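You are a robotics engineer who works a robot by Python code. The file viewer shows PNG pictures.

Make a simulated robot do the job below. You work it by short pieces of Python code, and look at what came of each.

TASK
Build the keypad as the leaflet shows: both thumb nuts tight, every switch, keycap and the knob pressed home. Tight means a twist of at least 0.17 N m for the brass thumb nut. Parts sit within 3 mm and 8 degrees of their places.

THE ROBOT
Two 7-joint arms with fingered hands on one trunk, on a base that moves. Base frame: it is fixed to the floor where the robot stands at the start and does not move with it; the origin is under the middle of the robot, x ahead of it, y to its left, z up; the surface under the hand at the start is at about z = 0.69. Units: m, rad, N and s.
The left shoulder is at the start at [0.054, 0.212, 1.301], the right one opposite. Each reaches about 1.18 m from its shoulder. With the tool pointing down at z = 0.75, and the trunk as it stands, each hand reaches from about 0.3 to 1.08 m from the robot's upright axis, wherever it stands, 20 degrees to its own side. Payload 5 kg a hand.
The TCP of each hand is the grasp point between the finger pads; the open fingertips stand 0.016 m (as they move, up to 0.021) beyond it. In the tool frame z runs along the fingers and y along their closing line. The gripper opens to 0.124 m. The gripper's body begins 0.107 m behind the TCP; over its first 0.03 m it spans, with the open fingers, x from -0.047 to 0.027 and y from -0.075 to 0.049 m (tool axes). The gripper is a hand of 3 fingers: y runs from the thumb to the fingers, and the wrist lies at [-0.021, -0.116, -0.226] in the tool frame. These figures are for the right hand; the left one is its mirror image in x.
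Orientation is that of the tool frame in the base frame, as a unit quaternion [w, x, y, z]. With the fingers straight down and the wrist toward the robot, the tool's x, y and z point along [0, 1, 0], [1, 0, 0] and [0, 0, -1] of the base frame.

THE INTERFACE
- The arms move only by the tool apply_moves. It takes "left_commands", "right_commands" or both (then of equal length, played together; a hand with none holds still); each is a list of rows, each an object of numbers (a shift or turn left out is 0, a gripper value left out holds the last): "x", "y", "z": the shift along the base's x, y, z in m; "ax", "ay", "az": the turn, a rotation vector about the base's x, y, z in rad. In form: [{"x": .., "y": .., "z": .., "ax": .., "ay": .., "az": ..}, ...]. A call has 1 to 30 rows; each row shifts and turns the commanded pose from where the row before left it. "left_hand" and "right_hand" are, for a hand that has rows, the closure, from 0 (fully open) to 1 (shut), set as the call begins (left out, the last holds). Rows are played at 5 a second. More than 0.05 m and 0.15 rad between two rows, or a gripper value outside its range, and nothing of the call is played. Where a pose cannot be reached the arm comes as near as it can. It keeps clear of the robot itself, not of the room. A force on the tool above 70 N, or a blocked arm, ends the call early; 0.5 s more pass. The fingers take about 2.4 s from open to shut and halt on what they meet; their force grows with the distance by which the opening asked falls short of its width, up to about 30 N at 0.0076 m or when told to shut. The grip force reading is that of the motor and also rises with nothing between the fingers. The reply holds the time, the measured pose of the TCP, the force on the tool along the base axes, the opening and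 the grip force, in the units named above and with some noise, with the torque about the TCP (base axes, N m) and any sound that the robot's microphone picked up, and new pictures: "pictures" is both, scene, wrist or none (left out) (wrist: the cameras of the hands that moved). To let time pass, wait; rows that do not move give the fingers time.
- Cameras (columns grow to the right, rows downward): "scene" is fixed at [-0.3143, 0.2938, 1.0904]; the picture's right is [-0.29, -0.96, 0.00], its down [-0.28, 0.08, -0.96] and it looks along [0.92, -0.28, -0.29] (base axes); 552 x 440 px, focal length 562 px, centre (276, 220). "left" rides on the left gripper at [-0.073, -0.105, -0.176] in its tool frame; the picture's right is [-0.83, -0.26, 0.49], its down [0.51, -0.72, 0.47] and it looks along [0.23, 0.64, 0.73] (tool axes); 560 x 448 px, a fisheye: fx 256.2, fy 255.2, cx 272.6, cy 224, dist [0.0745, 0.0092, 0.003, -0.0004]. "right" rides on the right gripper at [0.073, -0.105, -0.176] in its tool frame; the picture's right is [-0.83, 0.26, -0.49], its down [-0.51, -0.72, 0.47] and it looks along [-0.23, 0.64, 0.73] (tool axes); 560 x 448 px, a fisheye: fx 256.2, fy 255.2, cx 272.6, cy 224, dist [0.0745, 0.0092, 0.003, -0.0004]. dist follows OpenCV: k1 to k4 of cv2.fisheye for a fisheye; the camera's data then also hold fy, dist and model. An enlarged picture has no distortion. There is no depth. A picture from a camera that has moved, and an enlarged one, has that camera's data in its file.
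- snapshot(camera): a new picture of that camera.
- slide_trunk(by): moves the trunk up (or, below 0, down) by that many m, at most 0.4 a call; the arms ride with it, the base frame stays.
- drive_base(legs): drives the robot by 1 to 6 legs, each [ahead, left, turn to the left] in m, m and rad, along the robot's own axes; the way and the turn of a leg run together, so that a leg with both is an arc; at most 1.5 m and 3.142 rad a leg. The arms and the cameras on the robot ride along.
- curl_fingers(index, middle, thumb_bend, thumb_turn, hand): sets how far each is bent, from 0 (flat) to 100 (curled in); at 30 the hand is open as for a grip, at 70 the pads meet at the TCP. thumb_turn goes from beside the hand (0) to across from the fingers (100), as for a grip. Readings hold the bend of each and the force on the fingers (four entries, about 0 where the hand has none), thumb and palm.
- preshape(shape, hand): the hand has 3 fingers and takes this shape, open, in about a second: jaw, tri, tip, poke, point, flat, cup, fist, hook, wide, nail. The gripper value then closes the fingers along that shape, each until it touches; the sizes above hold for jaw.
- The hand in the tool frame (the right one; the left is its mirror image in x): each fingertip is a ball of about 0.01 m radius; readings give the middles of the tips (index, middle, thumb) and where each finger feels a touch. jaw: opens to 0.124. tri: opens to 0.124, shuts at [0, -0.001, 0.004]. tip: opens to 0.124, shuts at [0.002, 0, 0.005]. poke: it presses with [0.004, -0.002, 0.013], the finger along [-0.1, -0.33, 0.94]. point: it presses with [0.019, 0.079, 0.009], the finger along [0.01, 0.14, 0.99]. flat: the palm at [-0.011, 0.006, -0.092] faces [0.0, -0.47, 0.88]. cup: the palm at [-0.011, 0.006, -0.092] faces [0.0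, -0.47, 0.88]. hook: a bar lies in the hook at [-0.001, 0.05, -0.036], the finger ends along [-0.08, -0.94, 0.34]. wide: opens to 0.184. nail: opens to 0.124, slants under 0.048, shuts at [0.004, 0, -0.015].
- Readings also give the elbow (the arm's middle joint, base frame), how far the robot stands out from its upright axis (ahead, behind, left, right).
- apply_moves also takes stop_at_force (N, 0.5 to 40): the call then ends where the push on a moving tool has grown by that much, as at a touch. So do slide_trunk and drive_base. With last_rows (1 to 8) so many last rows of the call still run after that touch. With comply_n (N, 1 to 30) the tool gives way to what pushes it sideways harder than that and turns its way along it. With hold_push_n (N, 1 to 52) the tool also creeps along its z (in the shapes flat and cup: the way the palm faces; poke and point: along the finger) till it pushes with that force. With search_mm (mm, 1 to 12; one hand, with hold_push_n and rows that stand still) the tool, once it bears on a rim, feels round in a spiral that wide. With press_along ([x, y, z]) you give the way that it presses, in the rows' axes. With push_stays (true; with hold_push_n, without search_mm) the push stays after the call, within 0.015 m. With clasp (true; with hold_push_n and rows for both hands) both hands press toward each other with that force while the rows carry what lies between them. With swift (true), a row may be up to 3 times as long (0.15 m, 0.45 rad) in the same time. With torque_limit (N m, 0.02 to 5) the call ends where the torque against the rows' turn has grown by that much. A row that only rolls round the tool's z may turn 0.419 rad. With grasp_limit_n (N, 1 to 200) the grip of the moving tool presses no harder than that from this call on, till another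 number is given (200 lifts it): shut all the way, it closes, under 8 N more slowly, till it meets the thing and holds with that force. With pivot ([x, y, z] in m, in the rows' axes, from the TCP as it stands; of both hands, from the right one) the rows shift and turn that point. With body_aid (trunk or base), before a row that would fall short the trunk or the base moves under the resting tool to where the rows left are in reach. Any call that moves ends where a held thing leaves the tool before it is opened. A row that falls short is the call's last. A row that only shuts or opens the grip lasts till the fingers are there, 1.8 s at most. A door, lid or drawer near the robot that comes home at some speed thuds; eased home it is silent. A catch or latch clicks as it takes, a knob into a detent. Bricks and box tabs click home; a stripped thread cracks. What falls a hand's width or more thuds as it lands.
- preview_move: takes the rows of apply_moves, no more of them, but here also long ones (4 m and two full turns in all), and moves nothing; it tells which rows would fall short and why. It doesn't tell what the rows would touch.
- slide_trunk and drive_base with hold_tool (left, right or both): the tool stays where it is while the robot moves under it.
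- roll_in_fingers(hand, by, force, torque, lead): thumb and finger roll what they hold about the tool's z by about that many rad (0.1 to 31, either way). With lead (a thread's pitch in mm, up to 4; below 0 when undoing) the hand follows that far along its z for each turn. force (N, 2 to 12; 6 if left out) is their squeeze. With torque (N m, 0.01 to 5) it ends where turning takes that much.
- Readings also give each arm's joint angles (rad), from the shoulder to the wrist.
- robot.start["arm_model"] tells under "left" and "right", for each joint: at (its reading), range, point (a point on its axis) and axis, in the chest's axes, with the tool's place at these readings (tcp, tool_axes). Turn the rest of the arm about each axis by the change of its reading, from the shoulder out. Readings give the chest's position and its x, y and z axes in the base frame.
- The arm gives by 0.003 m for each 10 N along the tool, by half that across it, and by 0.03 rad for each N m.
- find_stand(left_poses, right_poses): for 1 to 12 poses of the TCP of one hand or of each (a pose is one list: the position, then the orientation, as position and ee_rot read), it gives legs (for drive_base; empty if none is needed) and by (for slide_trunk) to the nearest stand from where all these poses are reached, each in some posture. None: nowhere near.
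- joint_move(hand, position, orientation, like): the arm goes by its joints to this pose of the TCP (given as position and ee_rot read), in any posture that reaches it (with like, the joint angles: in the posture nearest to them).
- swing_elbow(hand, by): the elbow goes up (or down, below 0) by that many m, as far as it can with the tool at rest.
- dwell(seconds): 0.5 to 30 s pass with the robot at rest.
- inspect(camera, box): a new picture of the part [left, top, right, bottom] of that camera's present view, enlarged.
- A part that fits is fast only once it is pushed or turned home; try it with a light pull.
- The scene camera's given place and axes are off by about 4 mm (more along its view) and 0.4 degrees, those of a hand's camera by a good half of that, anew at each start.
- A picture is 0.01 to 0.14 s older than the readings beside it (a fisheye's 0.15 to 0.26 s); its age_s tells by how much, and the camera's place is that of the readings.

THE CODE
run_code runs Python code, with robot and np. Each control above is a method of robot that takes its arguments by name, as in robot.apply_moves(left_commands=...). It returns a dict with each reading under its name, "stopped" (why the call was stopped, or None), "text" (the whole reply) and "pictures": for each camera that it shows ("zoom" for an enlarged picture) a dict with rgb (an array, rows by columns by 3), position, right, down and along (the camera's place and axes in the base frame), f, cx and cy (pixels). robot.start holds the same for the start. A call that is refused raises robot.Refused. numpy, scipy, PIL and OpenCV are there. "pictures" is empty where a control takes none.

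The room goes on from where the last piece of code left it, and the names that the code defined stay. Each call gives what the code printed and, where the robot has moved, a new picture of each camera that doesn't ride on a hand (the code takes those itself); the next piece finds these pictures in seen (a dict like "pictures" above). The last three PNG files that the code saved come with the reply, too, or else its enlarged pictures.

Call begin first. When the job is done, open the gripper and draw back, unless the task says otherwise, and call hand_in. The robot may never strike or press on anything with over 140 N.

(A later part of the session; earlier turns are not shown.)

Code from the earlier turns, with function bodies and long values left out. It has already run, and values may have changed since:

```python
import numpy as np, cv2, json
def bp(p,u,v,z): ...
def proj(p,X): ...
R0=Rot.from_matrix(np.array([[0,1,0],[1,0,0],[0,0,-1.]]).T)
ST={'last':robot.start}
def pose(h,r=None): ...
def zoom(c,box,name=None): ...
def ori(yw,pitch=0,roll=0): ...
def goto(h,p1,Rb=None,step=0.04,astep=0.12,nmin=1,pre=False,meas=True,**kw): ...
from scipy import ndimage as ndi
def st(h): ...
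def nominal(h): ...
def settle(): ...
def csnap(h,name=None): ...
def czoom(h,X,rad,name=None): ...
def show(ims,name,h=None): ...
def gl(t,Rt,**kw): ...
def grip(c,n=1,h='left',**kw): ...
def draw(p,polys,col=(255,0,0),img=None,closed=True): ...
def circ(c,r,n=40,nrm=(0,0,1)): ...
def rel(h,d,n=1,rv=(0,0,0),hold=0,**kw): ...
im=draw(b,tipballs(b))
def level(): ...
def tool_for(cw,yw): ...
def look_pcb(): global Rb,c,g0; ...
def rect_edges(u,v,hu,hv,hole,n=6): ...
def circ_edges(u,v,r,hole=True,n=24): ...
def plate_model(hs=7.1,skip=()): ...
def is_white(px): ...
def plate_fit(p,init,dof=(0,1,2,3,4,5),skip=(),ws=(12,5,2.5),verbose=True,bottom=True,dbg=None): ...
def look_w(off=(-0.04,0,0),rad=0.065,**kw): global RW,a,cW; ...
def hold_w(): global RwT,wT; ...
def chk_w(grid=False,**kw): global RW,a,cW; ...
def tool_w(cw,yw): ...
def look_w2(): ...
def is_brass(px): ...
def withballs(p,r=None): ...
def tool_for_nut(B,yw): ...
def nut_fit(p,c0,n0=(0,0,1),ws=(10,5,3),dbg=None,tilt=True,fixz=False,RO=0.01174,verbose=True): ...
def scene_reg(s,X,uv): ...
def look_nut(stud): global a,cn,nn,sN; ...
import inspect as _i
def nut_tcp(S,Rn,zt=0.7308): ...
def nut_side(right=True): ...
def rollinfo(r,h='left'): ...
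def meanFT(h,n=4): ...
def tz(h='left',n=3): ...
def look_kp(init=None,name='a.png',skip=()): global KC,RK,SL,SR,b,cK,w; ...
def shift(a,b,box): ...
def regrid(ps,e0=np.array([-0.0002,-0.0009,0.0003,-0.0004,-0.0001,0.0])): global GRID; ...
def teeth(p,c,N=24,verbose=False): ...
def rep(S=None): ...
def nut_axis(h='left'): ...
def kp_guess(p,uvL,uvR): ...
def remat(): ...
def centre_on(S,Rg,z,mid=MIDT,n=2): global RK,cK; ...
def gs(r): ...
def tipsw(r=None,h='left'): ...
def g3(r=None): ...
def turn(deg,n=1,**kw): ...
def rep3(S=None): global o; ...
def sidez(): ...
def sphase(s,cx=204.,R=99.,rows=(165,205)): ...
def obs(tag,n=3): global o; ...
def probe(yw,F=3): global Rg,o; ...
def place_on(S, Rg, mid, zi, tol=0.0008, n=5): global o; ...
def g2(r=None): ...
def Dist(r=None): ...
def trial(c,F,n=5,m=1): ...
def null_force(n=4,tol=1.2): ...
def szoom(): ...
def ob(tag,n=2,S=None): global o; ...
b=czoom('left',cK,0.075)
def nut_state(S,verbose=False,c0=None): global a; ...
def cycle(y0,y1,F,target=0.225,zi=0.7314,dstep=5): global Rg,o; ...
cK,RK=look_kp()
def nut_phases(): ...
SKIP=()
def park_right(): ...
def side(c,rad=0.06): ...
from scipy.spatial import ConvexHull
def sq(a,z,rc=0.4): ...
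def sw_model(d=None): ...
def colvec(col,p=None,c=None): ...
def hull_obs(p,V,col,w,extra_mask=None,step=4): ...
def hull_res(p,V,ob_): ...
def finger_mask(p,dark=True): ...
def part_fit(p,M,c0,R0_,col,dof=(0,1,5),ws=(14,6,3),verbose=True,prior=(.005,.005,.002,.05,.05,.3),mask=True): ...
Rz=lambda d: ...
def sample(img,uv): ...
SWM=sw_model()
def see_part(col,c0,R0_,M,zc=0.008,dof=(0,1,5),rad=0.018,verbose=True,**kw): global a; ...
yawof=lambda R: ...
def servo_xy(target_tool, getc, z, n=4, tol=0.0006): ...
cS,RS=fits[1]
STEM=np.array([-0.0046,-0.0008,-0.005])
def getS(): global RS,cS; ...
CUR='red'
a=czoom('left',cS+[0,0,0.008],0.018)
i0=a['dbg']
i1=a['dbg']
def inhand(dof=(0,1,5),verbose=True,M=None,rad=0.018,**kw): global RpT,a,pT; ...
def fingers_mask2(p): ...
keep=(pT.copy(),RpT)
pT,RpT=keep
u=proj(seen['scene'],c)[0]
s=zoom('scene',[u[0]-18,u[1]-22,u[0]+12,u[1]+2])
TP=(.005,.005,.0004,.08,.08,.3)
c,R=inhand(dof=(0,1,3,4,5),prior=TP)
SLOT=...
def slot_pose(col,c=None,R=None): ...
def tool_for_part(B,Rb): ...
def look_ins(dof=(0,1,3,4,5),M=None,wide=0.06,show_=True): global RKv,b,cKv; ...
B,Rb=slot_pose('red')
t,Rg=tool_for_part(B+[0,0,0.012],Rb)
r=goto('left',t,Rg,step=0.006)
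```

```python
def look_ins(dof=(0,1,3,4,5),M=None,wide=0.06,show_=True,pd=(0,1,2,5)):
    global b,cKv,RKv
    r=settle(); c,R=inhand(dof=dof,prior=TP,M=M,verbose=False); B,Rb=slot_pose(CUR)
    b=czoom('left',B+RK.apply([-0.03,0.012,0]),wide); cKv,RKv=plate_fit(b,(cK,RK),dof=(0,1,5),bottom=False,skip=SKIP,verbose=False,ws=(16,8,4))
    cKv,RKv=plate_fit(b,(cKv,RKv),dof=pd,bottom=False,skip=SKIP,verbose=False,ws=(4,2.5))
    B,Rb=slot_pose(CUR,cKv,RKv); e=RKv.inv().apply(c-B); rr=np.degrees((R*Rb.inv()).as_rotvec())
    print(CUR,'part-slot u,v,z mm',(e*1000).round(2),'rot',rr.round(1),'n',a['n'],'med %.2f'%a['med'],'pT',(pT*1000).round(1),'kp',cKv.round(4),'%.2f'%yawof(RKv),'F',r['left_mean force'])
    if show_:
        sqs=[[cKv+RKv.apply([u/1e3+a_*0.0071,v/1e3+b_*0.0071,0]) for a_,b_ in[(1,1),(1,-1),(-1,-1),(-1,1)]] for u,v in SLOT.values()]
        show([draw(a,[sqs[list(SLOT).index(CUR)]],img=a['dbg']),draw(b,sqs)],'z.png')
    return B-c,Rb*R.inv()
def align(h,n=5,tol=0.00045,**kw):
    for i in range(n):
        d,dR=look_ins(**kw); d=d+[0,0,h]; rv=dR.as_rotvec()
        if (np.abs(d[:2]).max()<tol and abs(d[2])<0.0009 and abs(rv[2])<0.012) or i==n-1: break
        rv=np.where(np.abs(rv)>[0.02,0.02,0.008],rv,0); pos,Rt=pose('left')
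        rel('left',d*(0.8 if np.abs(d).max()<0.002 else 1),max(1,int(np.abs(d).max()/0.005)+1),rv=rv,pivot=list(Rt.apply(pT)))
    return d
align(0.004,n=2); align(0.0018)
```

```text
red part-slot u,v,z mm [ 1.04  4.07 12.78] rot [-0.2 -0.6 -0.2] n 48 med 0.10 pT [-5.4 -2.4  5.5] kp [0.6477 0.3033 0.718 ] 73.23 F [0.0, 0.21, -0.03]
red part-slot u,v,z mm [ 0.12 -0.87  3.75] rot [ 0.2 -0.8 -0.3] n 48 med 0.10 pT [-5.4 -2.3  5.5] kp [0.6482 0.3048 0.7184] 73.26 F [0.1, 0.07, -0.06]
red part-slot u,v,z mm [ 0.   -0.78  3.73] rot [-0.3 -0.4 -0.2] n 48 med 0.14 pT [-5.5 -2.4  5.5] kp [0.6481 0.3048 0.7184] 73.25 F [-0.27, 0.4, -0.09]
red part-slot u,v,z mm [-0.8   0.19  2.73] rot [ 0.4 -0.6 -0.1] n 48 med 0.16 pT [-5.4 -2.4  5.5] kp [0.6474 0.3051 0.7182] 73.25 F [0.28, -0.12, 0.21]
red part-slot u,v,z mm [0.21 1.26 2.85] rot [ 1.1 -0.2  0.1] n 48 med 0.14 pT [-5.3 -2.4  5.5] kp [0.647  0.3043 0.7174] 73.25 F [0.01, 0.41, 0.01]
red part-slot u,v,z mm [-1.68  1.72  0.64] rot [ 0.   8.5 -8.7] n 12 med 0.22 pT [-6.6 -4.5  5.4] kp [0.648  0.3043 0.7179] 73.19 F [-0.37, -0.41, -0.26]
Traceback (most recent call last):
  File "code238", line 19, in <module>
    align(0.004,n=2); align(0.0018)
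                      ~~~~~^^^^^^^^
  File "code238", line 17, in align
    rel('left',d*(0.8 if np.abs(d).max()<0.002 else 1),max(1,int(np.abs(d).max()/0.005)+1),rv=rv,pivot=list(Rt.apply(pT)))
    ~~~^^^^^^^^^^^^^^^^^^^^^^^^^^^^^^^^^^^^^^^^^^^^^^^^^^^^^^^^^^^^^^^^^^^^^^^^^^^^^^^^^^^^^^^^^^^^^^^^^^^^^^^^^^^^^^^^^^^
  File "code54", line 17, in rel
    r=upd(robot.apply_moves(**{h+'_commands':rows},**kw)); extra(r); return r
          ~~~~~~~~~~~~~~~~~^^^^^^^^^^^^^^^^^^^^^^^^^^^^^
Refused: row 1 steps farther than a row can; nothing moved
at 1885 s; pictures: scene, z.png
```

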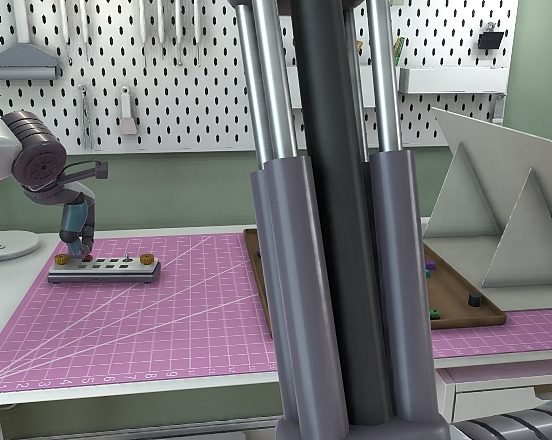

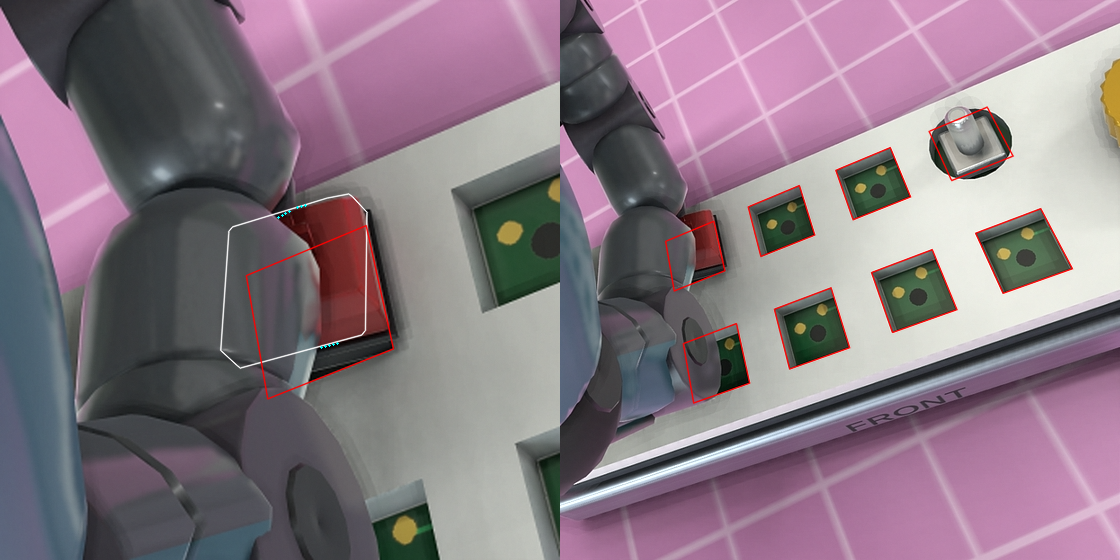

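```python
print(*g2(),ST['last'].get('left_touch'))
r=grip(0.95,2); r=rel('left',[0,0,0.006],1); r=rel('left',Rg.apply([0.018,0,-0.008]),3); r=settle()
def seat_check(col,M=None,z0=-0.003,wide=0.06,zc=0.008):
    global a,b,cKv,RKv
    B,Rb=slot_pose(col); b=czoom('left',B+RK.apply([-0.02,0.012,0]),wide); cKv,RKv=plate_fit(b,(cK,RK),dof=(0,1,5),bottom=False,skip=SKIP,verbose=False,ws=(16,8,4))
    cKv,RKv=plate_fit(b,(cKv,RKv),dof=(0,1,2,5),bottom=False,skip=SKIP,verbose=False,ws=(4,2.5)); B,Rb=slot_pose(col,cKv,RKv)
    a=czoom('left',B+[0,0,zc+z0],0.02); withballs(a); M=SWM if M is None else M
    c,R=part_fit(a,M,B+[0,0,z0],Rb,col,dof=(2,),ws=(25,10,4),verbose=False,prior=(1,1,.01,1,1,1)); m1=a['med']; z1=c[2]-B[2]
    c,R=part_fit(a,M,c,R,col,dof=(0,1,2,3,4,5),ws=(4,3),verbose=False,prior=(.0005,.0005,.002,.1,.1,.1))
    print(col,'z only %.2f (med %.2f)'%(z1*1000,m1),'free:',(RKv.inv().apply(c-B)*1000).round(2),np.degrees((R*Rb.inv()).as_rotvec()).round(1),'n',a['n'],'med %.2f'%a['med'])
    u=proj(seen['scene'],B)[0]; s=zoom('scene',[u[0]-22,u[1]-22,u[0]+18,u[1]+10]); show([a['dbg'],s],'z.png'); return z1
SKIP=((36,-14),); seat_check('red')
```

```text
D 17.5 x [-6.5, -2.7] z [740.7, 740.9] ff 0.8 1.2 gf 2.8 F [-0.5, 0.1, 0.1] [-0.37, -0.41, -0.26] Tz 0.04 [[-0.0064, 0.002, -0.0072], None, [-0.0071, -0.0017, -0.0064]]
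red z only -4.85 (med 0.18) free: [ 0.06 -0.09 -5.07] [1.4 0.2 1.2] n 36 med 0.07
at 1888 s; pictures: scene, z.png
```

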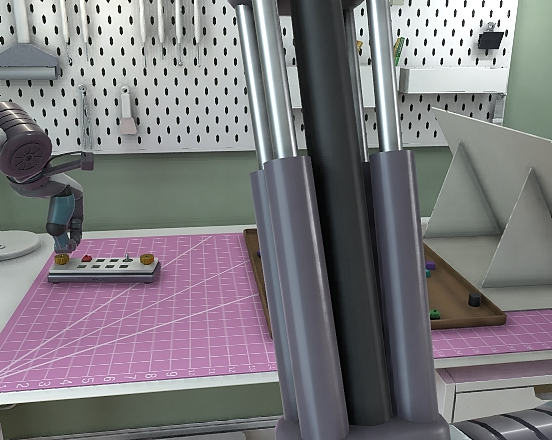

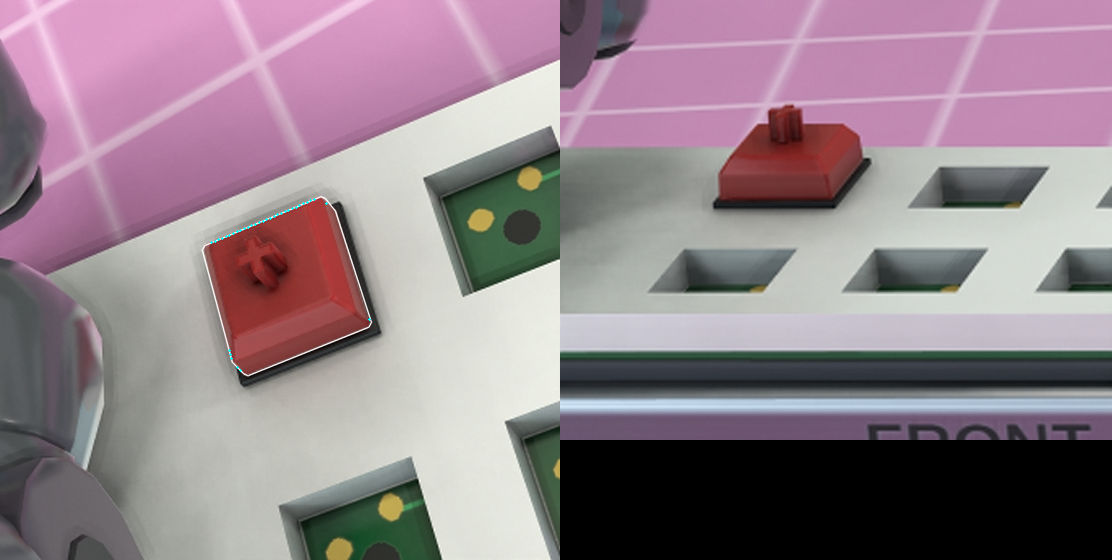

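```python
print(ST['last']['left_fingertips'])
B,Rb=slot_pose('red',cKv,RKv); Rg=ori(-17); r=grip(1.0,3,grasp_limit_n=3); print(*g2())
t=B-Rg.apply(STEM); t[2]=0.7182+0.0098-0.0055+0.003
r=goto('left',t+[0,0,0.008],Rg,step=0.008); r=goto('left',t,Rg,step=0.004)
cS,RS=B-[0,0,0.005],Rb; servo_xy(STEM,getS,t[2],n=3); i0=a['dbg']
for k in range(12):
    r=rel('left',[0,0,-0.0015],1,hold=2); print(r['left_position'],r['left_mean force'],r['left_finger forces'][0],r['left_finger forces'][4],'D %.1f'%(Dist()*1000),(np.array(r['left_fingertips'])[[0,2],2]*1000).round(1))
    if r['left_mean force'][2]>12 or 'click' in r['text']: break
a=czoom('left',B,0.02); show([i0,a],'z.png')
```

```text
[[-0.006, 0.0127, -0.0146], [0.0132, -0.0045, -0.0571], [-0.0026, -0.0129, -0.0154]]
D 16.9 x [-5.6, -2.7] z [752.0, 752.9] ff 0.1 0.1 gf 3.0 F [0.6, 0.2, -1.0] [0.09, 0.1, -0.06] Tz 0.03
red n 63 med 0.15 c [0.6719 0.3349 0.7128] ypr [-16.5   0.    0. ] tool [-5.1  0.8 13.4]
  d [ 1.9  0.  -1.1] [-0.13, -0.12, 0.3]
red n 61 med 0.31 c [0.672  0.3343 0.7128] ypr [-16.4   0.    0. ] tool [-4.8 -0.8 13.3]
  d [ 0.5  1.2 -1. ] [0.2, 0.15, -0.07]
red n 68 med 0.14 c [0.6724 0.3342 0.7128] ypr [-16.4   0.    0. ] tool [-6.2 -1.5 10.9]
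  d [-0.7 -1.9  1.3] [-0.28, 0.52, -0.44]
[0.6749, 0.3407, 0.7224] [0.08, 0.08, 0.0] 0.1 0.0 D 16.9 [-14. -16.]
  ! heard: snap
[0.6747, 0.3407, 0.7219] [-1.13, 0.56, 2.77] 0.0 0.0 D 17.2 [-14.  -17.7]
[0.6754, 0.3398, 0.7217] [-2.45, 1.67, 5.94] 0.0 8.1 D 17.2 [-14.  -17.7]
[0.675, 0.3406, 0.7216] [-1.55, 1.67, 7.65] 0.0 10.0 D 16.1 [-15.8 -17.9]
[0.675, 0.3407, 0.7213] [-1.89, 1.81, 10.11] 0.0 11.9 D 16.1 [-15.8 -17.9]
[0.6747, 0.341, 0.7217] [-1.99, 3.61, 11.88] 0.1 13.6 D 16.1 [-15.8 -17.9]
[0.6747, 0.3411, 0.7214] [-2.68, 2.6, 13.67] 0.0 15.1 D 16.9 [-15.8 -18.3]
at 1899 s; pictures: scene, z.png
```

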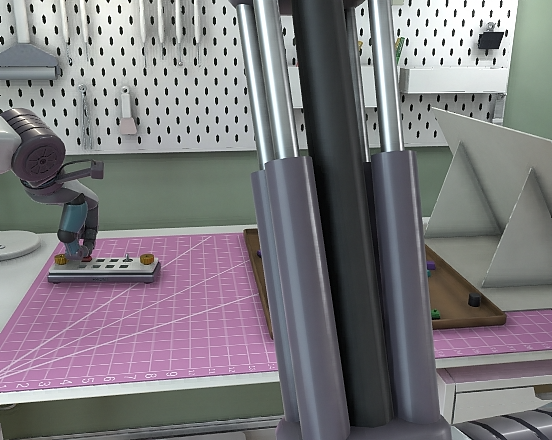

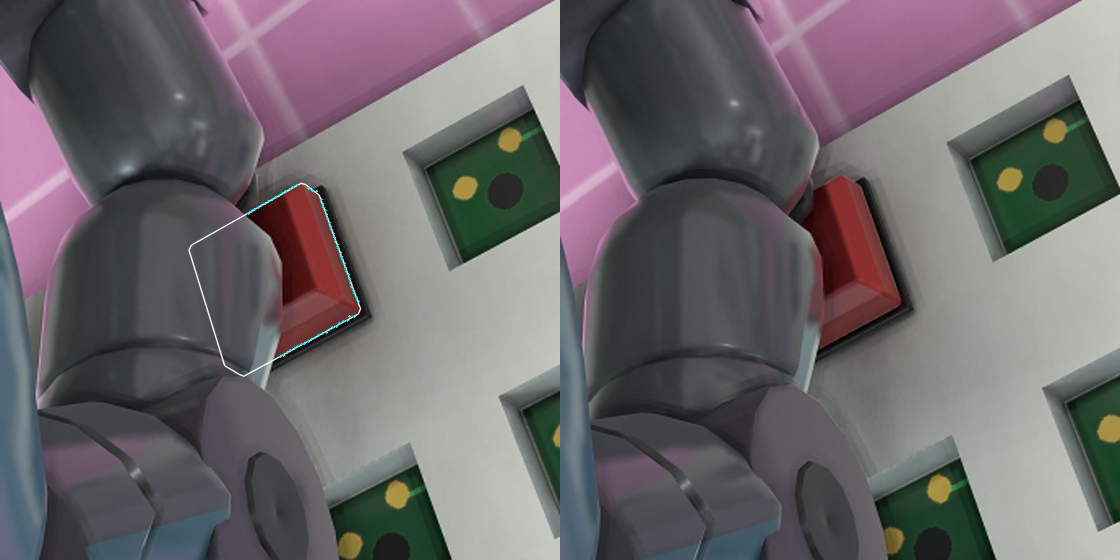

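```python
r=rel('left',[0,0,0.022],3); r=rel('left',Rg.apply([0.02,0,0]),2); r=settle(); seat_check('red'); cK[:2]=cKv[:2]
r=rel('left',[0,0,0.02],2)
def hue_mask(im,col):
    hsv=cv2.cvtColor(cv2.GaussianBlur(im,(0,0),1),cv2.COLOR_RGB2HSV).astype(float); H=hsv[...,0]*2; S=hsv[...,1]/255; V=hsv[...,2]
    h0,dh,s0={'red':(0,13,.55),'yellow':(51,11,.58),'teal':(181,20,.4),'purple':(270,22,.4),'orange':(23,10,.66),'green':(125,28,.35),'blue':(225,18,.5)}[col]
    return (np.abs((H-h0+180)%360-180)<dh)&(S>s0)&(V>(110 if col=='orange' else 45))
def blob_near(p,col,X,z=0.705,maxd=0.02):
    m=ndi.binary_opening(hue_mask(p['rgb'],col),iterations=2); lab,n=ndi.label(m); best=None
    for k in range(1,n+1):
        ys,xs=np.nonzero(lab==k)
        if len(ys)<60: continue
        c=bp(p,xs.mean()+.5,ys.mean()+.5,z); d=np.linalg.norm((c-X)[:2])
        if d<maxd and (best is None or d<best[0]): best=(d,c)
    return None if best is None else best[1]
def find_part(col,X,M,zc=0.0085,maxd=0.02):
    global a
    X=np.array([X[0],X[1],0.705]); w=czoom('left',X,0.04); c=blob_near(w,col,X,0.697+zc,maxd)
    if c is None: print(col,'not found'); a=w; a['dbg']=w['rgb']; return None
    c[2]=0.697; a=czoom('left',c+[0,0,zc],0.02); withballs(a); res=[]
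    for y in(0,30,60):
        c1,R1=part_fit(a,M,c,Rz(y),col,ws=(18,12,6,3),verbose=False,prior=(.005,.005,.002,.05,.05,1.)); res.append((a['n']/(0.3+a['med']),c1,R1))
    _,c,R=max(res,key=lambda q:q[0]); return part_fit(a,M,c,R,col,ws=(4,3))
SWP={'orange':(0.73,-0.035),'purple':(0.652,0.019),'blue':(0.459,0.006),'yellow':(0.455,-0.185),'teal':(0.359,-0.117),'green':(0.338,-0.158)}
CPP={'blue':(0.621,-0.022),'orange':(0.487,-0.068),'yellow':(0.503,-0.164),'teal':(0.483,-0.227),'purple':(0.512,-0.258),'red':(0.371,-0.072),'green':(0.37,0.0)}
r=gl(np.array([0.56,0.10,0.79]),ori(-50)); r=grip(0.93,1); r=gl(np.array([0.49,-0.10,0.775]),ori(-72)); r=settle(); st('left')
l=csnap('left'); show([draw(l,[circ([*v,0.705],0.012) for v in list(SWP.values())+list(CPP.values())])],'a.png')
```

```text
red z only -4.99 (med 0.15) free: [ 0.32 -0.1  -4.69] [ 1.3 -3.5  1.6] n 35 med 0.04
left t 1908.0 p [ 0.4898 -0.1018  0.7758] rv [  0.3   0.1 -71.8] F [-1.0, 0.4, -0.9] T [-0.03, 0.01, -0.02] gap 0.0093 gf 0.0 stop None
   elbow [0.421, 0.4535, 0.9974] [1.239, 0.176, -1.491, 1.742, 0.7, -1.012, 0.311] {'stand': [0.35, 0.29], 'lampR': [0.55, 0.55], 'lampL': [0.4, 0.4]}
at 1908 s; pictures: scene, z.png, a.png
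```

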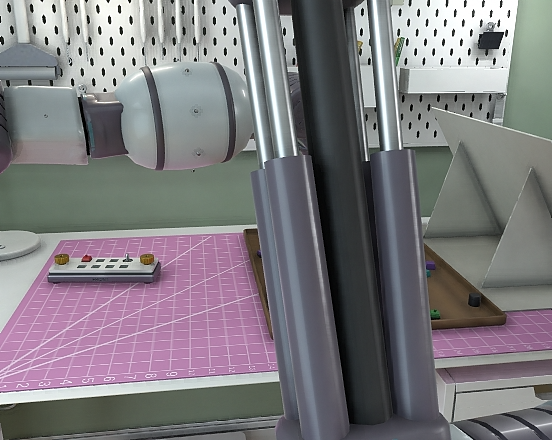

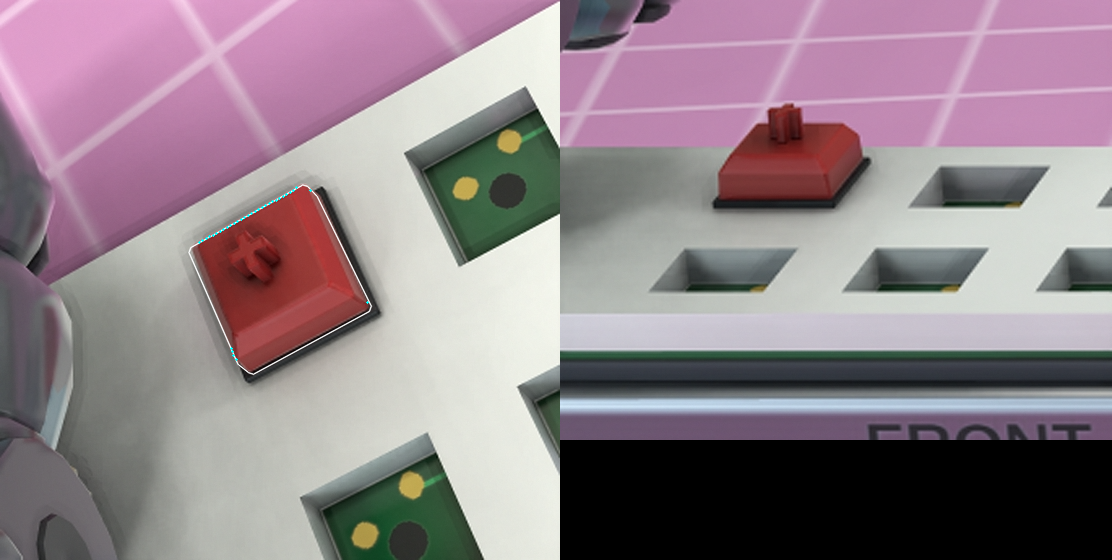

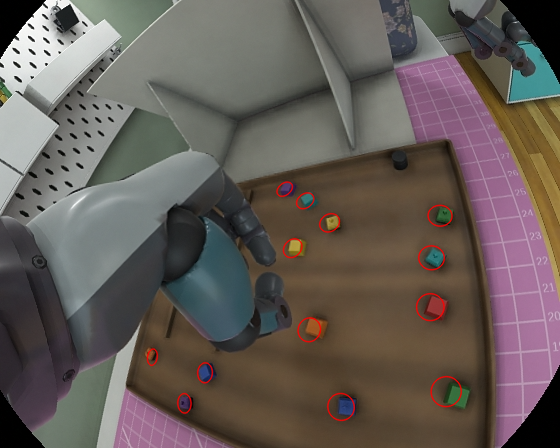

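```python
src=_i.getsource(hull_obs).replace('[:,0],65)','[:,0],25)*0.92'); exec(src)
def rel_servo(target_tool,col,M,ztool,n=5,tol=0.0006,ztol=0.0008):
    # servo on the part as the hand camera sees it (tool frame); its foot is to be ztool beyond the TCP
    global cS,RS
    for i in range(n):
        r=settle(); cS,RS=see_part(col,cS,RS,M,verbose=False); q=a['Rt'].inv().apply(cS-a['tcp']); e=q-np.array([target_tool[0],target_tool[1],ztool]); d=a['Rt'].apply(e)
        print('  e',(e*1000).round(1),'n',a['n'],'med %.2f'%a['med'],'yaw %.1f'%yawof(RS),r['left_mean force'])
        if (np.abs(e[:2]).max()<tol and abs(e[2])<ztol) or i==n-1: break
        rel('left',d*(0.75 if np.abs(d).max()<0.002 else 1),1)
    return e
def choose_yaw(y,pref):
    return min([y+90*k for k in range(-4,5)],key=lambda q:abs(q-pref))
def approach(col,X,M,pref=-50,c=0.93,hov=0.735):
    global cS,RS,Rg,CUR
    CUR=col; pos,Rt=pose('left'); X=np.array([X[0],X[1],0.705]); R1=ori(pref)
    t=X+R1.apply([0.018,0,0]); t[2]=hov
    if np.linalg.norm((t-pos)[:2])>0.06:
        if pos[2]<0.755: rel('left',[0,0,0.76-pos[2]],3)
        gl(t+[0,0,0.025],R1)
    goto('left',t,R1,step=0.015,astep=0.09); grip(c,1,grasp_limit_n=200); settle()
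    f=find_part(col,X,M)
    if f is None: return False
    cS,RS=f; y=choose_yaw(yawof(RS),pref); RS=Rz(y); Rg=ori(y); return True
STEMP=np.array([-0.0052,-0.0008])
def pick_switch():
    global pT,RpT
    t=cS-Rg.apply([*STEMP,0]); t[2]=0.712
    goto('left',t+[0,0,0.010],Rg,step=0.01,astep=0.09); goto('left',t,Rg,step=0.005)
    rel_servo(STEMP,CUR,SWM,0.008,n=2); e=rel_servo(STEMP,CUR,SWM,0.0055); i0=a['dbg']
    r=grip(1.0,6,grasp_limit_n=5); print(*g2(),r.get('left_touch'))
    r=rel('left',[0,0,0.005],2,hold=1); print(*g2(),r.get('left_touch'))
    pT=np.array([-0.0052,-0.0018,0.0055]); RpT=Rg.inv()*Rz(-5)*RS; inhand(); inhand(dof=(0,1,3,4,5),prior=TP); i1=a['dbg']; p1=pT.copy()
    r=rel('left',[0,0,0.008],2,hold=1); inhand(dof=(0,1,3,4,5),prior=TP); print('moved in hand',((pT-p1)*1000).round(2),'D %.1f'%(Dist()*1000)); show([i0,i1,a['dbg']],'z.png')
ok=approach('yellow',SWP['yellow'],SWM,pref=-60); print(yawof(RS)); show([a['dbg'],czoom('left',cS,0.07)],'z.png'); st('left')
```

```text
yellow n 115 med 0.32 c [ 0.4508 -0.1818  0.697 ] ypr [2.3 0.  0. ] tool [-20.8  -3.1  35.8]
-87.67728895152715
left t 1910.8 p [ 0.471  -0.1747  0.7337] rv [ -0.1   0.3 -60.1] F [-0.7, 0.4, 0.5] T [0.01, 0.01, 0.03] gap 0.0093 gf 0.0 stop None
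   elbow [0.3842, 0.3769, 0.9579] [1.124, 0.016, -1.492, 1.6, 0.442, -1.066, 0.548] {'stand': [0.26, 0.24], 'lampR': [0.54, 0.54], 'lampL': [0.46, 0.48]}
at 1911 s; pictures: scene, z.png
```

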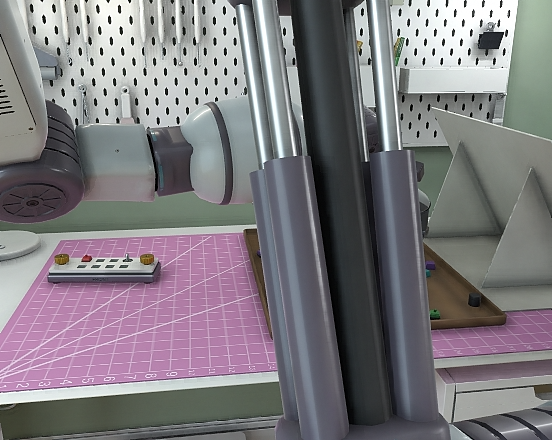

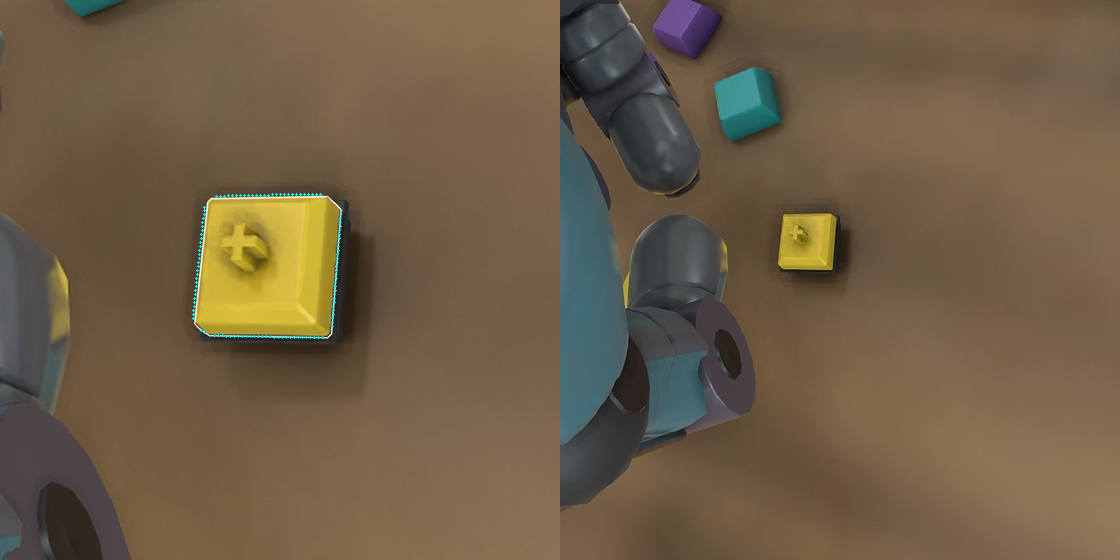

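```python
import inspect as _i
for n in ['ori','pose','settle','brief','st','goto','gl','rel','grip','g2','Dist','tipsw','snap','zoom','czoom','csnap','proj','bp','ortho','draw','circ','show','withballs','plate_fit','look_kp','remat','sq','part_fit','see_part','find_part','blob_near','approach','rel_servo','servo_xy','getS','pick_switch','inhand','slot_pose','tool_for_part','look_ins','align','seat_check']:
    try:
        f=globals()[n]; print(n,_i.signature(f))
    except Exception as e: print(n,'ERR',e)
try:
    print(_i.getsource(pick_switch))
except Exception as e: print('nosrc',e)
print(CUR,cS,SKIP,cK,yawof(RK))
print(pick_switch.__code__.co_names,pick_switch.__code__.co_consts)
```

```text
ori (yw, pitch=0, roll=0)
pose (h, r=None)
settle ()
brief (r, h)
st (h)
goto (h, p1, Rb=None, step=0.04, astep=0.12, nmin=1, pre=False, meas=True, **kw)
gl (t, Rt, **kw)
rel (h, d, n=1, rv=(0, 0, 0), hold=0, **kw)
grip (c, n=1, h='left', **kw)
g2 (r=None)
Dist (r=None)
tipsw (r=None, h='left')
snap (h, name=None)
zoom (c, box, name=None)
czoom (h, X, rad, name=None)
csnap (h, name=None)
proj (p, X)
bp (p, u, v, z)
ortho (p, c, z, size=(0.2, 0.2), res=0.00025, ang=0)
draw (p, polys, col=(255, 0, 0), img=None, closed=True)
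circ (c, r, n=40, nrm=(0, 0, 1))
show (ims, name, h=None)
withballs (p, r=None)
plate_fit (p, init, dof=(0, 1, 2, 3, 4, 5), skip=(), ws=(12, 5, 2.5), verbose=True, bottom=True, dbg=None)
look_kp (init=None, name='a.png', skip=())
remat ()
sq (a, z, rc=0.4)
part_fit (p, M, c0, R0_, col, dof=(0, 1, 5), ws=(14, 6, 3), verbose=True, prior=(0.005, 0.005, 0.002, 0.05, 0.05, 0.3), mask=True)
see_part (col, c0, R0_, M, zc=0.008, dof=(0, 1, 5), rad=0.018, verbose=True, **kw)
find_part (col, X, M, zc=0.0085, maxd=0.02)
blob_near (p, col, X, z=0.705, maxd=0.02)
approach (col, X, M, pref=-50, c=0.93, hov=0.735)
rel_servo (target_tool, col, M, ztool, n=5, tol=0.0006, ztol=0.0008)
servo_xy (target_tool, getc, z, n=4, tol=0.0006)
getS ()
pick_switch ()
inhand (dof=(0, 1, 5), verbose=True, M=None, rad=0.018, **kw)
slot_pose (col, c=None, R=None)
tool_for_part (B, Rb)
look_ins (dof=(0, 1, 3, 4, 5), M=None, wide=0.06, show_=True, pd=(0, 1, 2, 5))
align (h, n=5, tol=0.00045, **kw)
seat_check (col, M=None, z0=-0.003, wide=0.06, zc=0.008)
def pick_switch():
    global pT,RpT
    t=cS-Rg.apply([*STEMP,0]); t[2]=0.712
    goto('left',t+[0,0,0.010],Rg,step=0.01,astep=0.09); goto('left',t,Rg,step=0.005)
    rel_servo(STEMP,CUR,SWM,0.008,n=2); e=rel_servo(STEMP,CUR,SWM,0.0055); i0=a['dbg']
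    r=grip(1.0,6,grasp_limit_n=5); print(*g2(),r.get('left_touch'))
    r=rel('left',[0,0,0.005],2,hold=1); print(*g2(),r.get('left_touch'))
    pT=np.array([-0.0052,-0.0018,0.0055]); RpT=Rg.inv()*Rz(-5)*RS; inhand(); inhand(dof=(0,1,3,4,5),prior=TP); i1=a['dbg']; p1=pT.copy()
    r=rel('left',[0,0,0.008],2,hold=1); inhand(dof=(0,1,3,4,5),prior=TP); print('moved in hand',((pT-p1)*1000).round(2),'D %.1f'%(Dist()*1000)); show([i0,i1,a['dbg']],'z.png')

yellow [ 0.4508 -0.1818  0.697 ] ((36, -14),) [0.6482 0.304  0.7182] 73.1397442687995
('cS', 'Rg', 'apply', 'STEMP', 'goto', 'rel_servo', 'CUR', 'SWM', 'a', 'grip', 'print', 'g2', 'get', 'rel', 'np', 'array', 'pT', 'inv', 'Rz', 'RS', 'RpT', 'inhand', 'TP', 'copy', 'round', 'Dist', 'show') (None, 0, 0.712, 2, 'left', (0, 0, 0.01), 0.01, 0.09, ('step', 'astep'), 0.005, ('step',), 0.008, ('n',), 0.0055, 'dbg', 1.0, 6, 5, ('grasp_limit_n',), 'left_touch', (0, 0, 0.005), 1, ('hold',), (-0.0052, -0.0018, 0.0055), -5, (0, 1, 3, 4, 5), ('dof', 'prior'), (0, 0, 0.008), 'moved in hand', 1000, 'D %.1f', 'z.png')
at 1911 s; pictures: none, as the robot has not moved
```

```python
pick_switch()
```

```text
few edges 0
  e [-0.5  0.2  6.9] n 0 med 9.00 yaw -87.7 [0.31, -0.11, 0.31]
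few edges 0
  e [-0.6 -0.6  0.7] n 0 med 9.00 yaw -87.7 [-0.31, 0.04, 0.22]
few edges 0
  e [-0.6 -0.6  3.2] n 0 med 9.00 yaw -87.7 [0.21, 0.29, 0.19]
few edges 0
  e [ 0.6  0.9 -0.8] n 0 med 9.00 yaw -87.7 [0.21, 0.06, -0.38]
few edges 0
  e [-0.1 -0.5  0.4] n 0 med 9.00 yaw -87.7 [0.3, 0.24, -0.27]
D 19.6 x [-6.0, -3.1] z [716.1, 719.9] ff 2.9 2.7 gf 2.8 F [0.8, -0.9, 0.7] [-0.15, 0.0, 0.44] Tz 0.02 [[-0.0038, -0.0001, -0.0082], None, [-0.0037, -0.0023, -0.0089]]
D 20.6 x [-6.0, -2.1] z [722.6, 726.9] ff 2.6 2.6 gf 3.2 F [-0.2, 0.2, 1.0] None Tz 0.04 [[-0.0036, 0.0005, -0.0093], None, [-0.0042, -0.0022, -0.0094]]
few edges 0
yellow n 0 med 9.00 c [ 0.4507 -0.1819  0.7037] ypr [-92.7  -0.2  -0.1] tool [-5.2 -1.8  5.5]
few edges 0
yellow n 0 med 9.00 c [ 0.4507 -0.1819  0.7037] ypr [-92.7  -0.2  -0.1] tool [-5.2 -1.8  5.5]
few edges 0
yellow n 0 med 9.00 c [ 0.4505 -0.1828  0.7107] ypr [-92.7  -0.2  -0.1] tool [-5.2 -1.8  5.5]
moved in hand [0. 0. 0.] D 20.6
at 1921 s; pictures: scene, z.png
```

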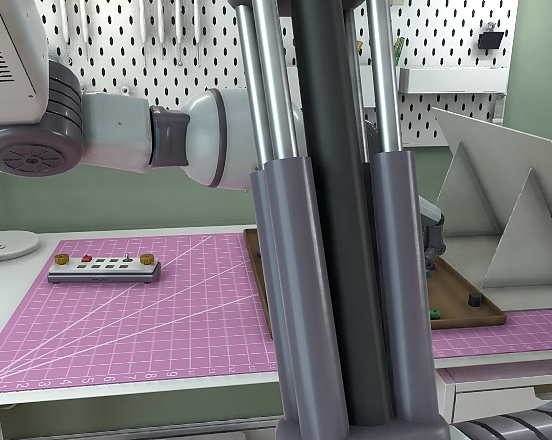

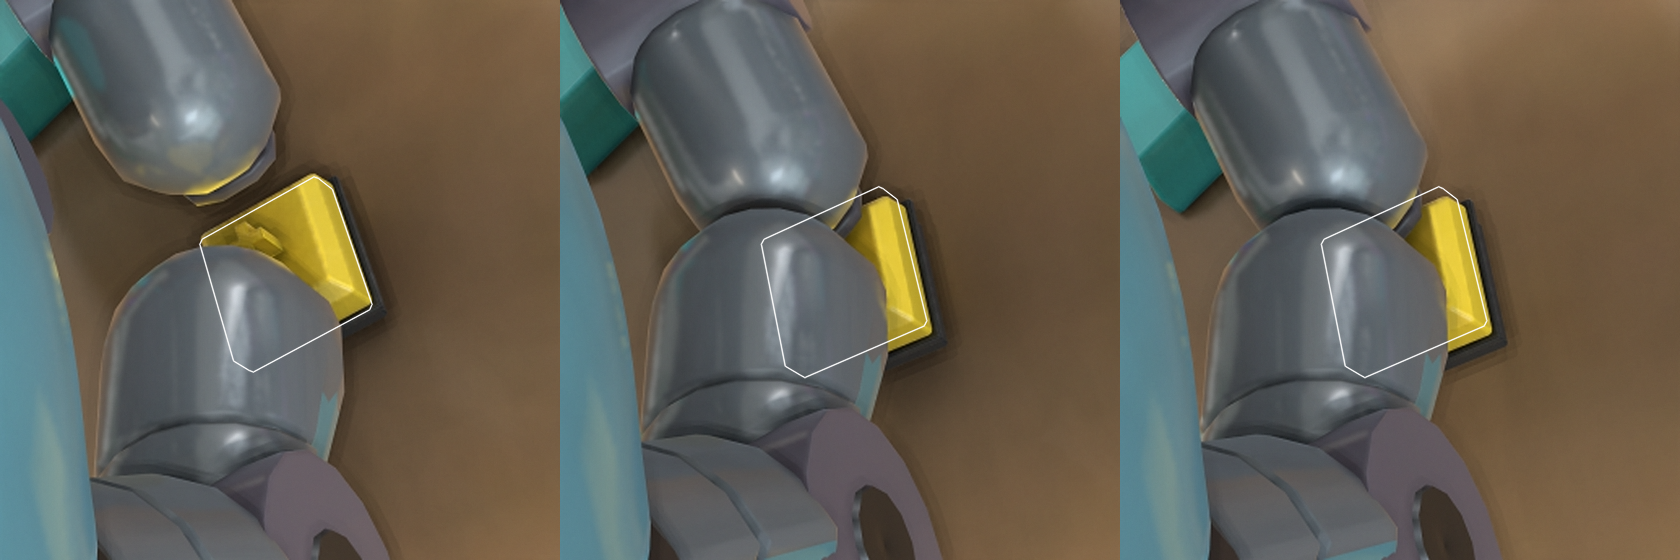

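```python
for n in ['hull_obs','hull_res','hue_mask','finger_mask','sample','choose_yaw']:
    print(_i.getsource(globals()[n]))
im=a['rgb']
for (x,y) in [(340,260),(355,300),(320,220),(365,300),(420,250),(378,330),(300,150),(330,170)]:
    px=im[y-1:y+2,x-1:x+2].reshape(-1,3).mean(0); print((x,y),px.round(0),cv2.cvtColor(px.astype(np.uint8)[None,None],cv2.COLOR_RGB2HSV)[0,0])
```

```text
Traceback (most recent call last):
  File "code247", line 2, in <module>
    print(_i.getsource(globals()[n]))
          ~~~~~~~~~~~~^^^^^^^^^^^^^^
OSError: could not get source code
at 1921 s; pictures: none, as the robot has not moved
```

```python
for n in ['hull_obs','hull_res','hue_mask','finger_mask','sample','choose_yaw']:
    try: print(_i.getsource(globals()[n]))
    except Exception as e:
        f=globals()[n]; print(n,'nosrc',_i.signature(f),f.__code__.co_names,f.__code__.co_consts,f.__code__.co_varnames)
im=a['rgb']
for (x,y) in [(340,260),(355,300),(320,220),(365,300),(420,250),(378,330),(300,150),(330,170)]:
    px=im[y-1:y+2,x-1:x+2].reshape(-1,3).mean(0); print((x,y),px.round(0),cv2.cvtColor(px.astype(np.uint8)[None,None],cv2.COLOR_RGB2HSV)[0,0])
```

```text
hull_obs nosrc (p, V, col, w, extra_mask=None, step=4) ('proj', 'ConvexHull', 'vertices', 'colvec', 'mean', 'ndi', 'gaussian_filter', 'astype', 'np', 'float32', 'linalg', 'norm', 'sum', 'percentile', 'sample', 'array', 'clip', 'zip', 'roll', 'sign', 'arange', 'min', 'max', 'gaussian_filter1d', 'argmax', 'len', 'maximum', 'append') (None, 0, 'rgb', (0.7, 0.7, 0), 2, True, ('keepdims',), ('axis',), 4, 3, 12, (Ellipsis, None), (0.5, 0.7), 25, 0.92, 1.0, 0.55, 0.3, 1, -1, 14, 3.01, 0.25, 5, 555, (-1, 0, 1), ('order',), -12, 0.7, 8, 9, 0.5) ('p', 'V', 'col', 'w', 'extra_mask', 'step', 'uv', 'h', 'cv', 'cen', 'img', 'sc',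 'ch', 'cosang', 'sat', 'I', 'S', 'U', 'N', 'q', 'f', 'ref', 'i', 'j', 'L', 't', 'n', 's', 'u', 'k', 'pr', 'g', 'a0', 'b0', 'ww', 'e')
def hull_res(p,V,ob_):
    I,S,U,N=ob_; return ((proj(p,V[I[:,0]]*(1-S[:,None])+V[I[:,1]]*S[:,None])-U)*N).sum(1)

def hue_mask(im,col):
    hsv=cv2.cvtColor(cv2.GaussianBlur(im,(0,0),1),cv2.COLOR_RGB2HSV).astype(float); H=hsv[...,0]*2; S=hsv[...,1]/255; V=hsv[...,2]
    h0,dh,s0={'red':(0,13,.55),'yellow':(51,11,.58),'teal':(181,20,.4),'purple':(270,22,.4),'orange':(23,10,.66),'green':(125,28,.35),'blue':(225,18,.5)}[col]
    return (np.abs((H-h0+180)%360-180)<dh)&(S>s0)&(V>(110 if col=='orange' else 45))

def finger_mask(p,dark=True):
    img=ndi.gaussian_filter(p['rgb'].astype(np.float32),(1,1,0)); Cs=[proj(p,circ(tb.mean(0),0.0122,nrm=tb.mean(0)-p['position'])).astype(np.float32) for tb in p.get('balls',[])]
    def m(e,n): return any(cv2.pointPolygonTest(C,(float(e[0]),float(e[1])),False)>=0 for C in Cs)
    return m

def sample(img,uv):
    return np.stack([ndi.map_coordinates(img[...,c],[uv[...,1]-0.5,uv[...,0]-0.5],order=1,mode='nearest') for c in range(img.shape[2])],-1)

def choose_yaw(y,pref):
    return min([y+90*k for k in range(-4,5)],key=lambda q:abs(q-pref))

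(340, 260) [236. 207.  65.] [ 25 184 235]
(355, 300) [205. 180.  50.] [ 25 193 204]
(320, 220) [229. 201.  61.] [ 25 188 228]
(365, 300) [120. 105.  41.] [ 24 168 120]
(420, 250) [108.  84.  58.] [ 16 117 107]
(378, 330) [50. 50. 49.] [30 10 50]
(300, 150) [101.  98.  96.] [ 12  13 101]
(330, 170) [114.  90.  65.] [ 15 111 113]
at 1921 s; pictures: none, as the robot has not moved
```

```python
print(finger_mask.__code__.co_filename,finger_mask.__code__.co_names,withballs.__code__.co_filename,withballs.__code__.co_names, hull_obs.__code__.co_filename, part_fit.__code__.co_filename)
print(np.array(a['balls']).shape)
fm=finger_mask(a)
print([[int(fm(np.array([x,y]),np.array([1,0.]))) for x in range(20,560,60)] for y in range(20,560,60)])
V=a['tcp']+a['Rt'].apply(pT)+(a['Rt']*RpT).apply(SWM)
print(len(hull_obs(a,V,'yellow',20,None)[0]),len(hull_obs(a,V,'yellow',20,fm)[0]))
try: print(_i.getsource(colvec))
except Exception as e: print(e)
```

```text
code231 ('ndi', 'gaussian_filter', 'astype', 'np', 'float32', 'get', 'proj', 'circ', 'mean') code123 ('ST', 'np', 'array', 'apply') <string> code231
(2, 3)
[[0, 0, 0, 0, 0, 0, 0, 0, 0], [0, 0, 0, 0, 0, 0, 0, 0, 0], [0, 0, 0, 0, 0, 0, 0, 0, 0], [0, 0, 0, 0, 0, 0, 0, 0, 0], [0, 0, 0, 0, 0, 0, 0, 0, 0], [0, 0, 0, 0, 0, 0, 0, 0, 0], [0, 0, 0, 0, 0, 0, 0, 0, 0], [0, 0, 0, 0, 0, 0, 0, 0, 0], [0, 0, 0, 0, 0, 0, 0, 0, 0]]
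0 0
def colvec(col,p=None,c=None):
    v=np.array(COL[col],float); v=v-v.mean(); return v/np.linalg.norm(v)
at 1921 s; pictures: none, as the robot has not moved
```

```python
hull_obs_old=hull_obs
HUE={'red':(0,14,.5),'yellow':(51,10,.55),'teal':(181,22,.35),'purple':(270,24,.35),'orange':(23,9,.63),'green':(125,30,.3),'blue':(225,20,.45)}
def colmask(im,col):
    if col=='knob': 
        g=cv2.GaussianBlur(im,(0,0),1).astype(float); return (g.max(2)<85)&(g.max(2)-g.min(2)<16)
    hsv=cv2.cvtColor(cv2.GaussianBlur(im,(0,0),0.8),cv2.COLOR_RGB2HSV).astype(float); H=hsv[...,0]*2; S=hsv[...,1]/255; V=hsv[...,2]
    h0,dh,s0=HUE[col]
    return (np.abs((H-h0+180)%360-180)<dh)&(S>s0)&(V>(90 if col=='orange' else 35))
def hull_obs(p,V,col,w,extra_mask=None,step=4):
    uv=proj(p,V); h=ConvexHull(uv).vertices; cen=uv[h].mean(0)
    key='_lin'+col
    if key not in p:
        img=ndi.gaussian_filter(p['rgb'].astype(np.float32),(0.7,0.7,0))
        if col=='knob': lin=-(img[...,0]*1.6-img[...,2]*0.6)
        else: lin=(img-img.mean(2,keepdims=True))@colvec(col).astype(np.float32)
        p[key]=np.dstack([lin,colmask(p['rgb'],col).astype(np.float32)])
    L2=p[key]; I=[];S=[];U=[];N=[]; H_,W_=L2.shape[:2]
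    k=np.arange(-w-6,w+6.01,0.25); nb=16
    for i,j in zip(h,np.roll(h,-1)):
        L=np.linalg.norm(uv[j]-uv[i])
        if L<10: continue
        t=(uv[j]-uv[i])/L; n=np.array([t[1],-t[0]]); n*=np.sign(n@(uv[i]-cen))
        for s in np.arange(4,L-3.9,step)/L:
            u=uv[i]*(1-s)+uv[j]*s
            if u.min()<8 or u[0]>W_-8 or u[1]>H_-8: continue
            q=u+k[:,None]*n; pr=sample(L2,q); pr=(pr+sample(L2,q+t)+sample(L2,q-t))/3
            g=-ndi.gaussian_filter1d(pr[:,0],3,order=1)*4
            ok=np.zeros(len(k),bool); ok[nb:-nb]=(pr[:-2*nb,1]>0.6)&(pr[2*nb:,1]<0.4); ok&=np.abs(k)<=w
            pk=ok&(g>=np.roll(g,1))&(g>=np.roll(g,-1))&(g>2.0)
            if not pk.any(): continue
            m=np.argmax(np.where(pk,np.sqrt(np.maximum(g,0))/(1+(k/(w+1))**2),-1)); e=q[m]
            if extra_mask is not None and extra_mask(e,n): continue
            I.append((i,j));S.append(s);U.append(e);N.append(n)
    return np.array(I,int).reshape(-1,2),np.array(S),np.array(U).reshape(-1,2),np.array(N).reshape(-1,2)
def finger_mask(p,dark=True):
    Cs=[proj(p,circ(tb,0.0098,nrm=tb-p['position'])).astype(np.float32) for tb in p.get('balls',[])]
    img=ndi.gaussian_filter(p['rgb'].astype(np.float32),(1,1,0))
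    def m(e,n):
        ins=[cv2.pointPolygonTest(C,(float(e[0]),float(e[1])),True) for C in Cs]
        return len(ins)>0 and ins[-1]>=0
    p['Cs']=Cs
    return m
pT0,RpT0=pT.copy(),RpT
inhand(); inhand(dof=(0,1,3,4,5),prior=TP)
im=a['dbg'].copy()
for C in a['Cs']: cv2.polylines(im,[C.astype(np.int32)],True,(255,0,255),1)
show([im],'z.png')
```

```text
yellow n 49 med 0.01 c [ 0.4501 -0.1818  0.7107] ypr [-94.1  -0.2  -0.1] tool [-5.6 -2.8  5.5]
yellow n 48 med 0.01 c [ 0.4501 -0.1813  0.7107] ypr [-93.    2.7   0.3] tool [-5.5 -3.3  5.5]
at 1921 s; pictures: z.png
```

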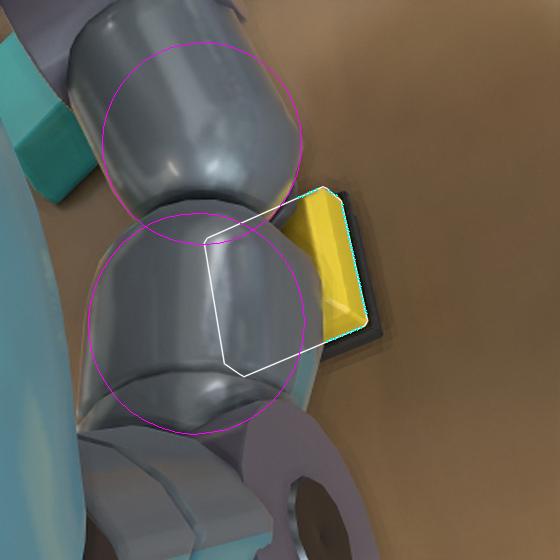

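```python
def carry(col,h=0.014,zc=0.765):
    pos,Rt=pose('left'); rel('left',[0,0,zc-pos[2]],4)
    B,Rb=slot_pose(col); t,Rg_=tool_for_part(B+[0,0,h],Rb); print('hand yaw',yawof(Rg_*R0.inv()) if False else (Rg_*R0.inv()).as_euler('ZYX',degrees=True).round(1))
    r=gl(np.r_[t[:2],zc],Rg_,step=0.02,astep=0.07); print(*g2(),r['left_elbow'])
    inhand(dof=(0,1,3,4,5),prior=TP,M=MM); t,Rg_=tool_for_part(B+[0,0,h],Rb)
    goto('left',t,Rg_,step=0.008,astep=0.05); return look_ins(M=MM)
MM=SWM
carry('yellow')
```

```text
hand yaw [-11.5  -2.9  -0.7]
D 20.6 x [-6.0, -2.1] z [778.3, 781.5] ff 2.4 2.5 gf 3.2 F [-0.8, 0.0, -0.7] None Tz 0.01 [0.2896, 0.7226, 1.0267]
yellow n 47 med 0.03 c [0.6677 0.3136 0.7589] ypr [-17.4   0.6  -0.1] tool [-5.4 -3.4  5.5]
yellow part-slot u,v,z mm [-1.18 -1.02 13.97] rot [-0.   0.1 -0.1] n 47 med 0.01 pT [-5.4 -3.4  5.5] kp [0.6471 0.3046 0.7176] 73.17 F [0.13, 0.07, 0.15]
at 1930 s; pictures: scene, z.png
```

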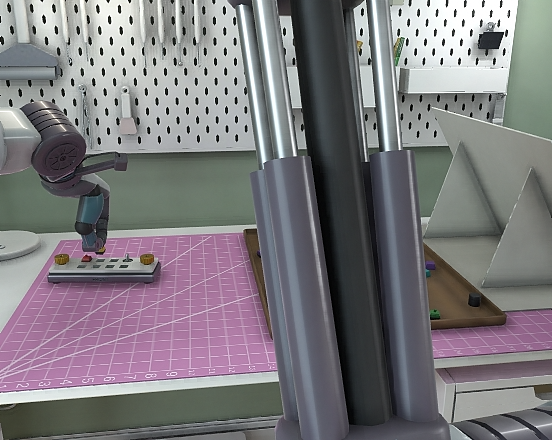

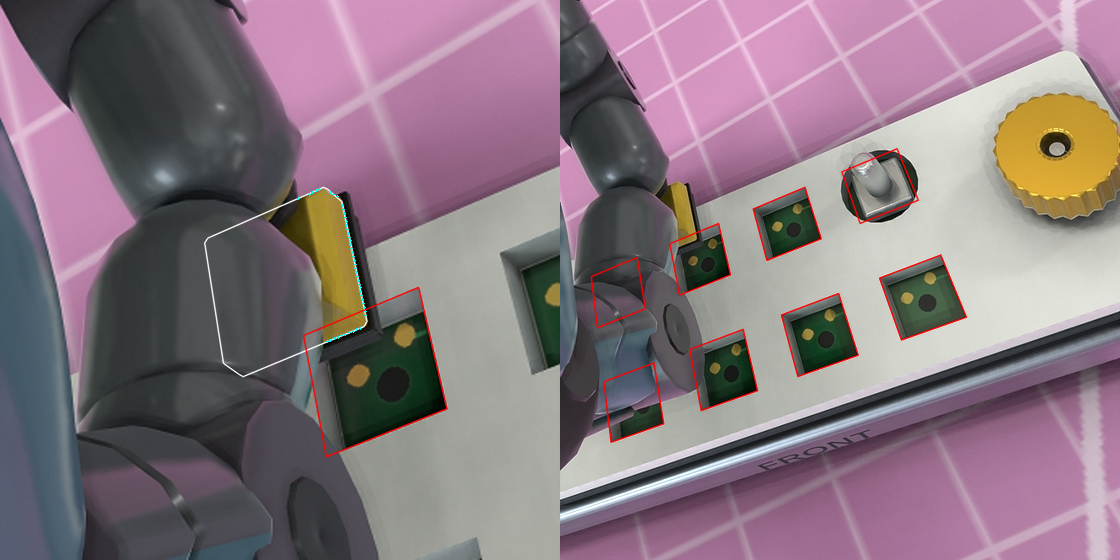

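```python
align(0.005,n=4)
```

```text
yellow part-slot u,v,z mm [-1.09 -1.08 13.97] rot [ 0.   0.2 -0.1] n 47 med 0.04 pT [-5.4 -3.4  5.5] kp [0.647  0.3045 0.7176] 73.18 F [-0.07, -0.27, -0.13]
yellow part-slot u,v,z mm [-0.56 -1.15  5.61] rot [ 0.2  0.2 -0.1] n 47 med 0.05 pT [-5.4 -3.4  5.5] kp [0.6487 0.304  0.7181] 73.24 F [-0.06, -0.2, -0.1]
yellow part-slot u,v,z mm [-0.66 -0.23  4.59] rot [-0.   0.2 -0.1] n 47 med 0.02 pT [-5.4 -3.4  5.5] kp [0.6475 0.3042 0.7179] 73.22 F [-0.43, -0.15, -0.39]
yellow part-slot u,v,z mm [-0.56 -0.2   4.55] rot [ 0.2  0.2 -0.1] n 47 med 0.03 pT [-5.4 -3.4  5.5] kp [0.6475 0.3042 0.718 ] 73.23 F [0.07, 0.29, 0.12]
at 1934 s; pictures: scene, z.png
```

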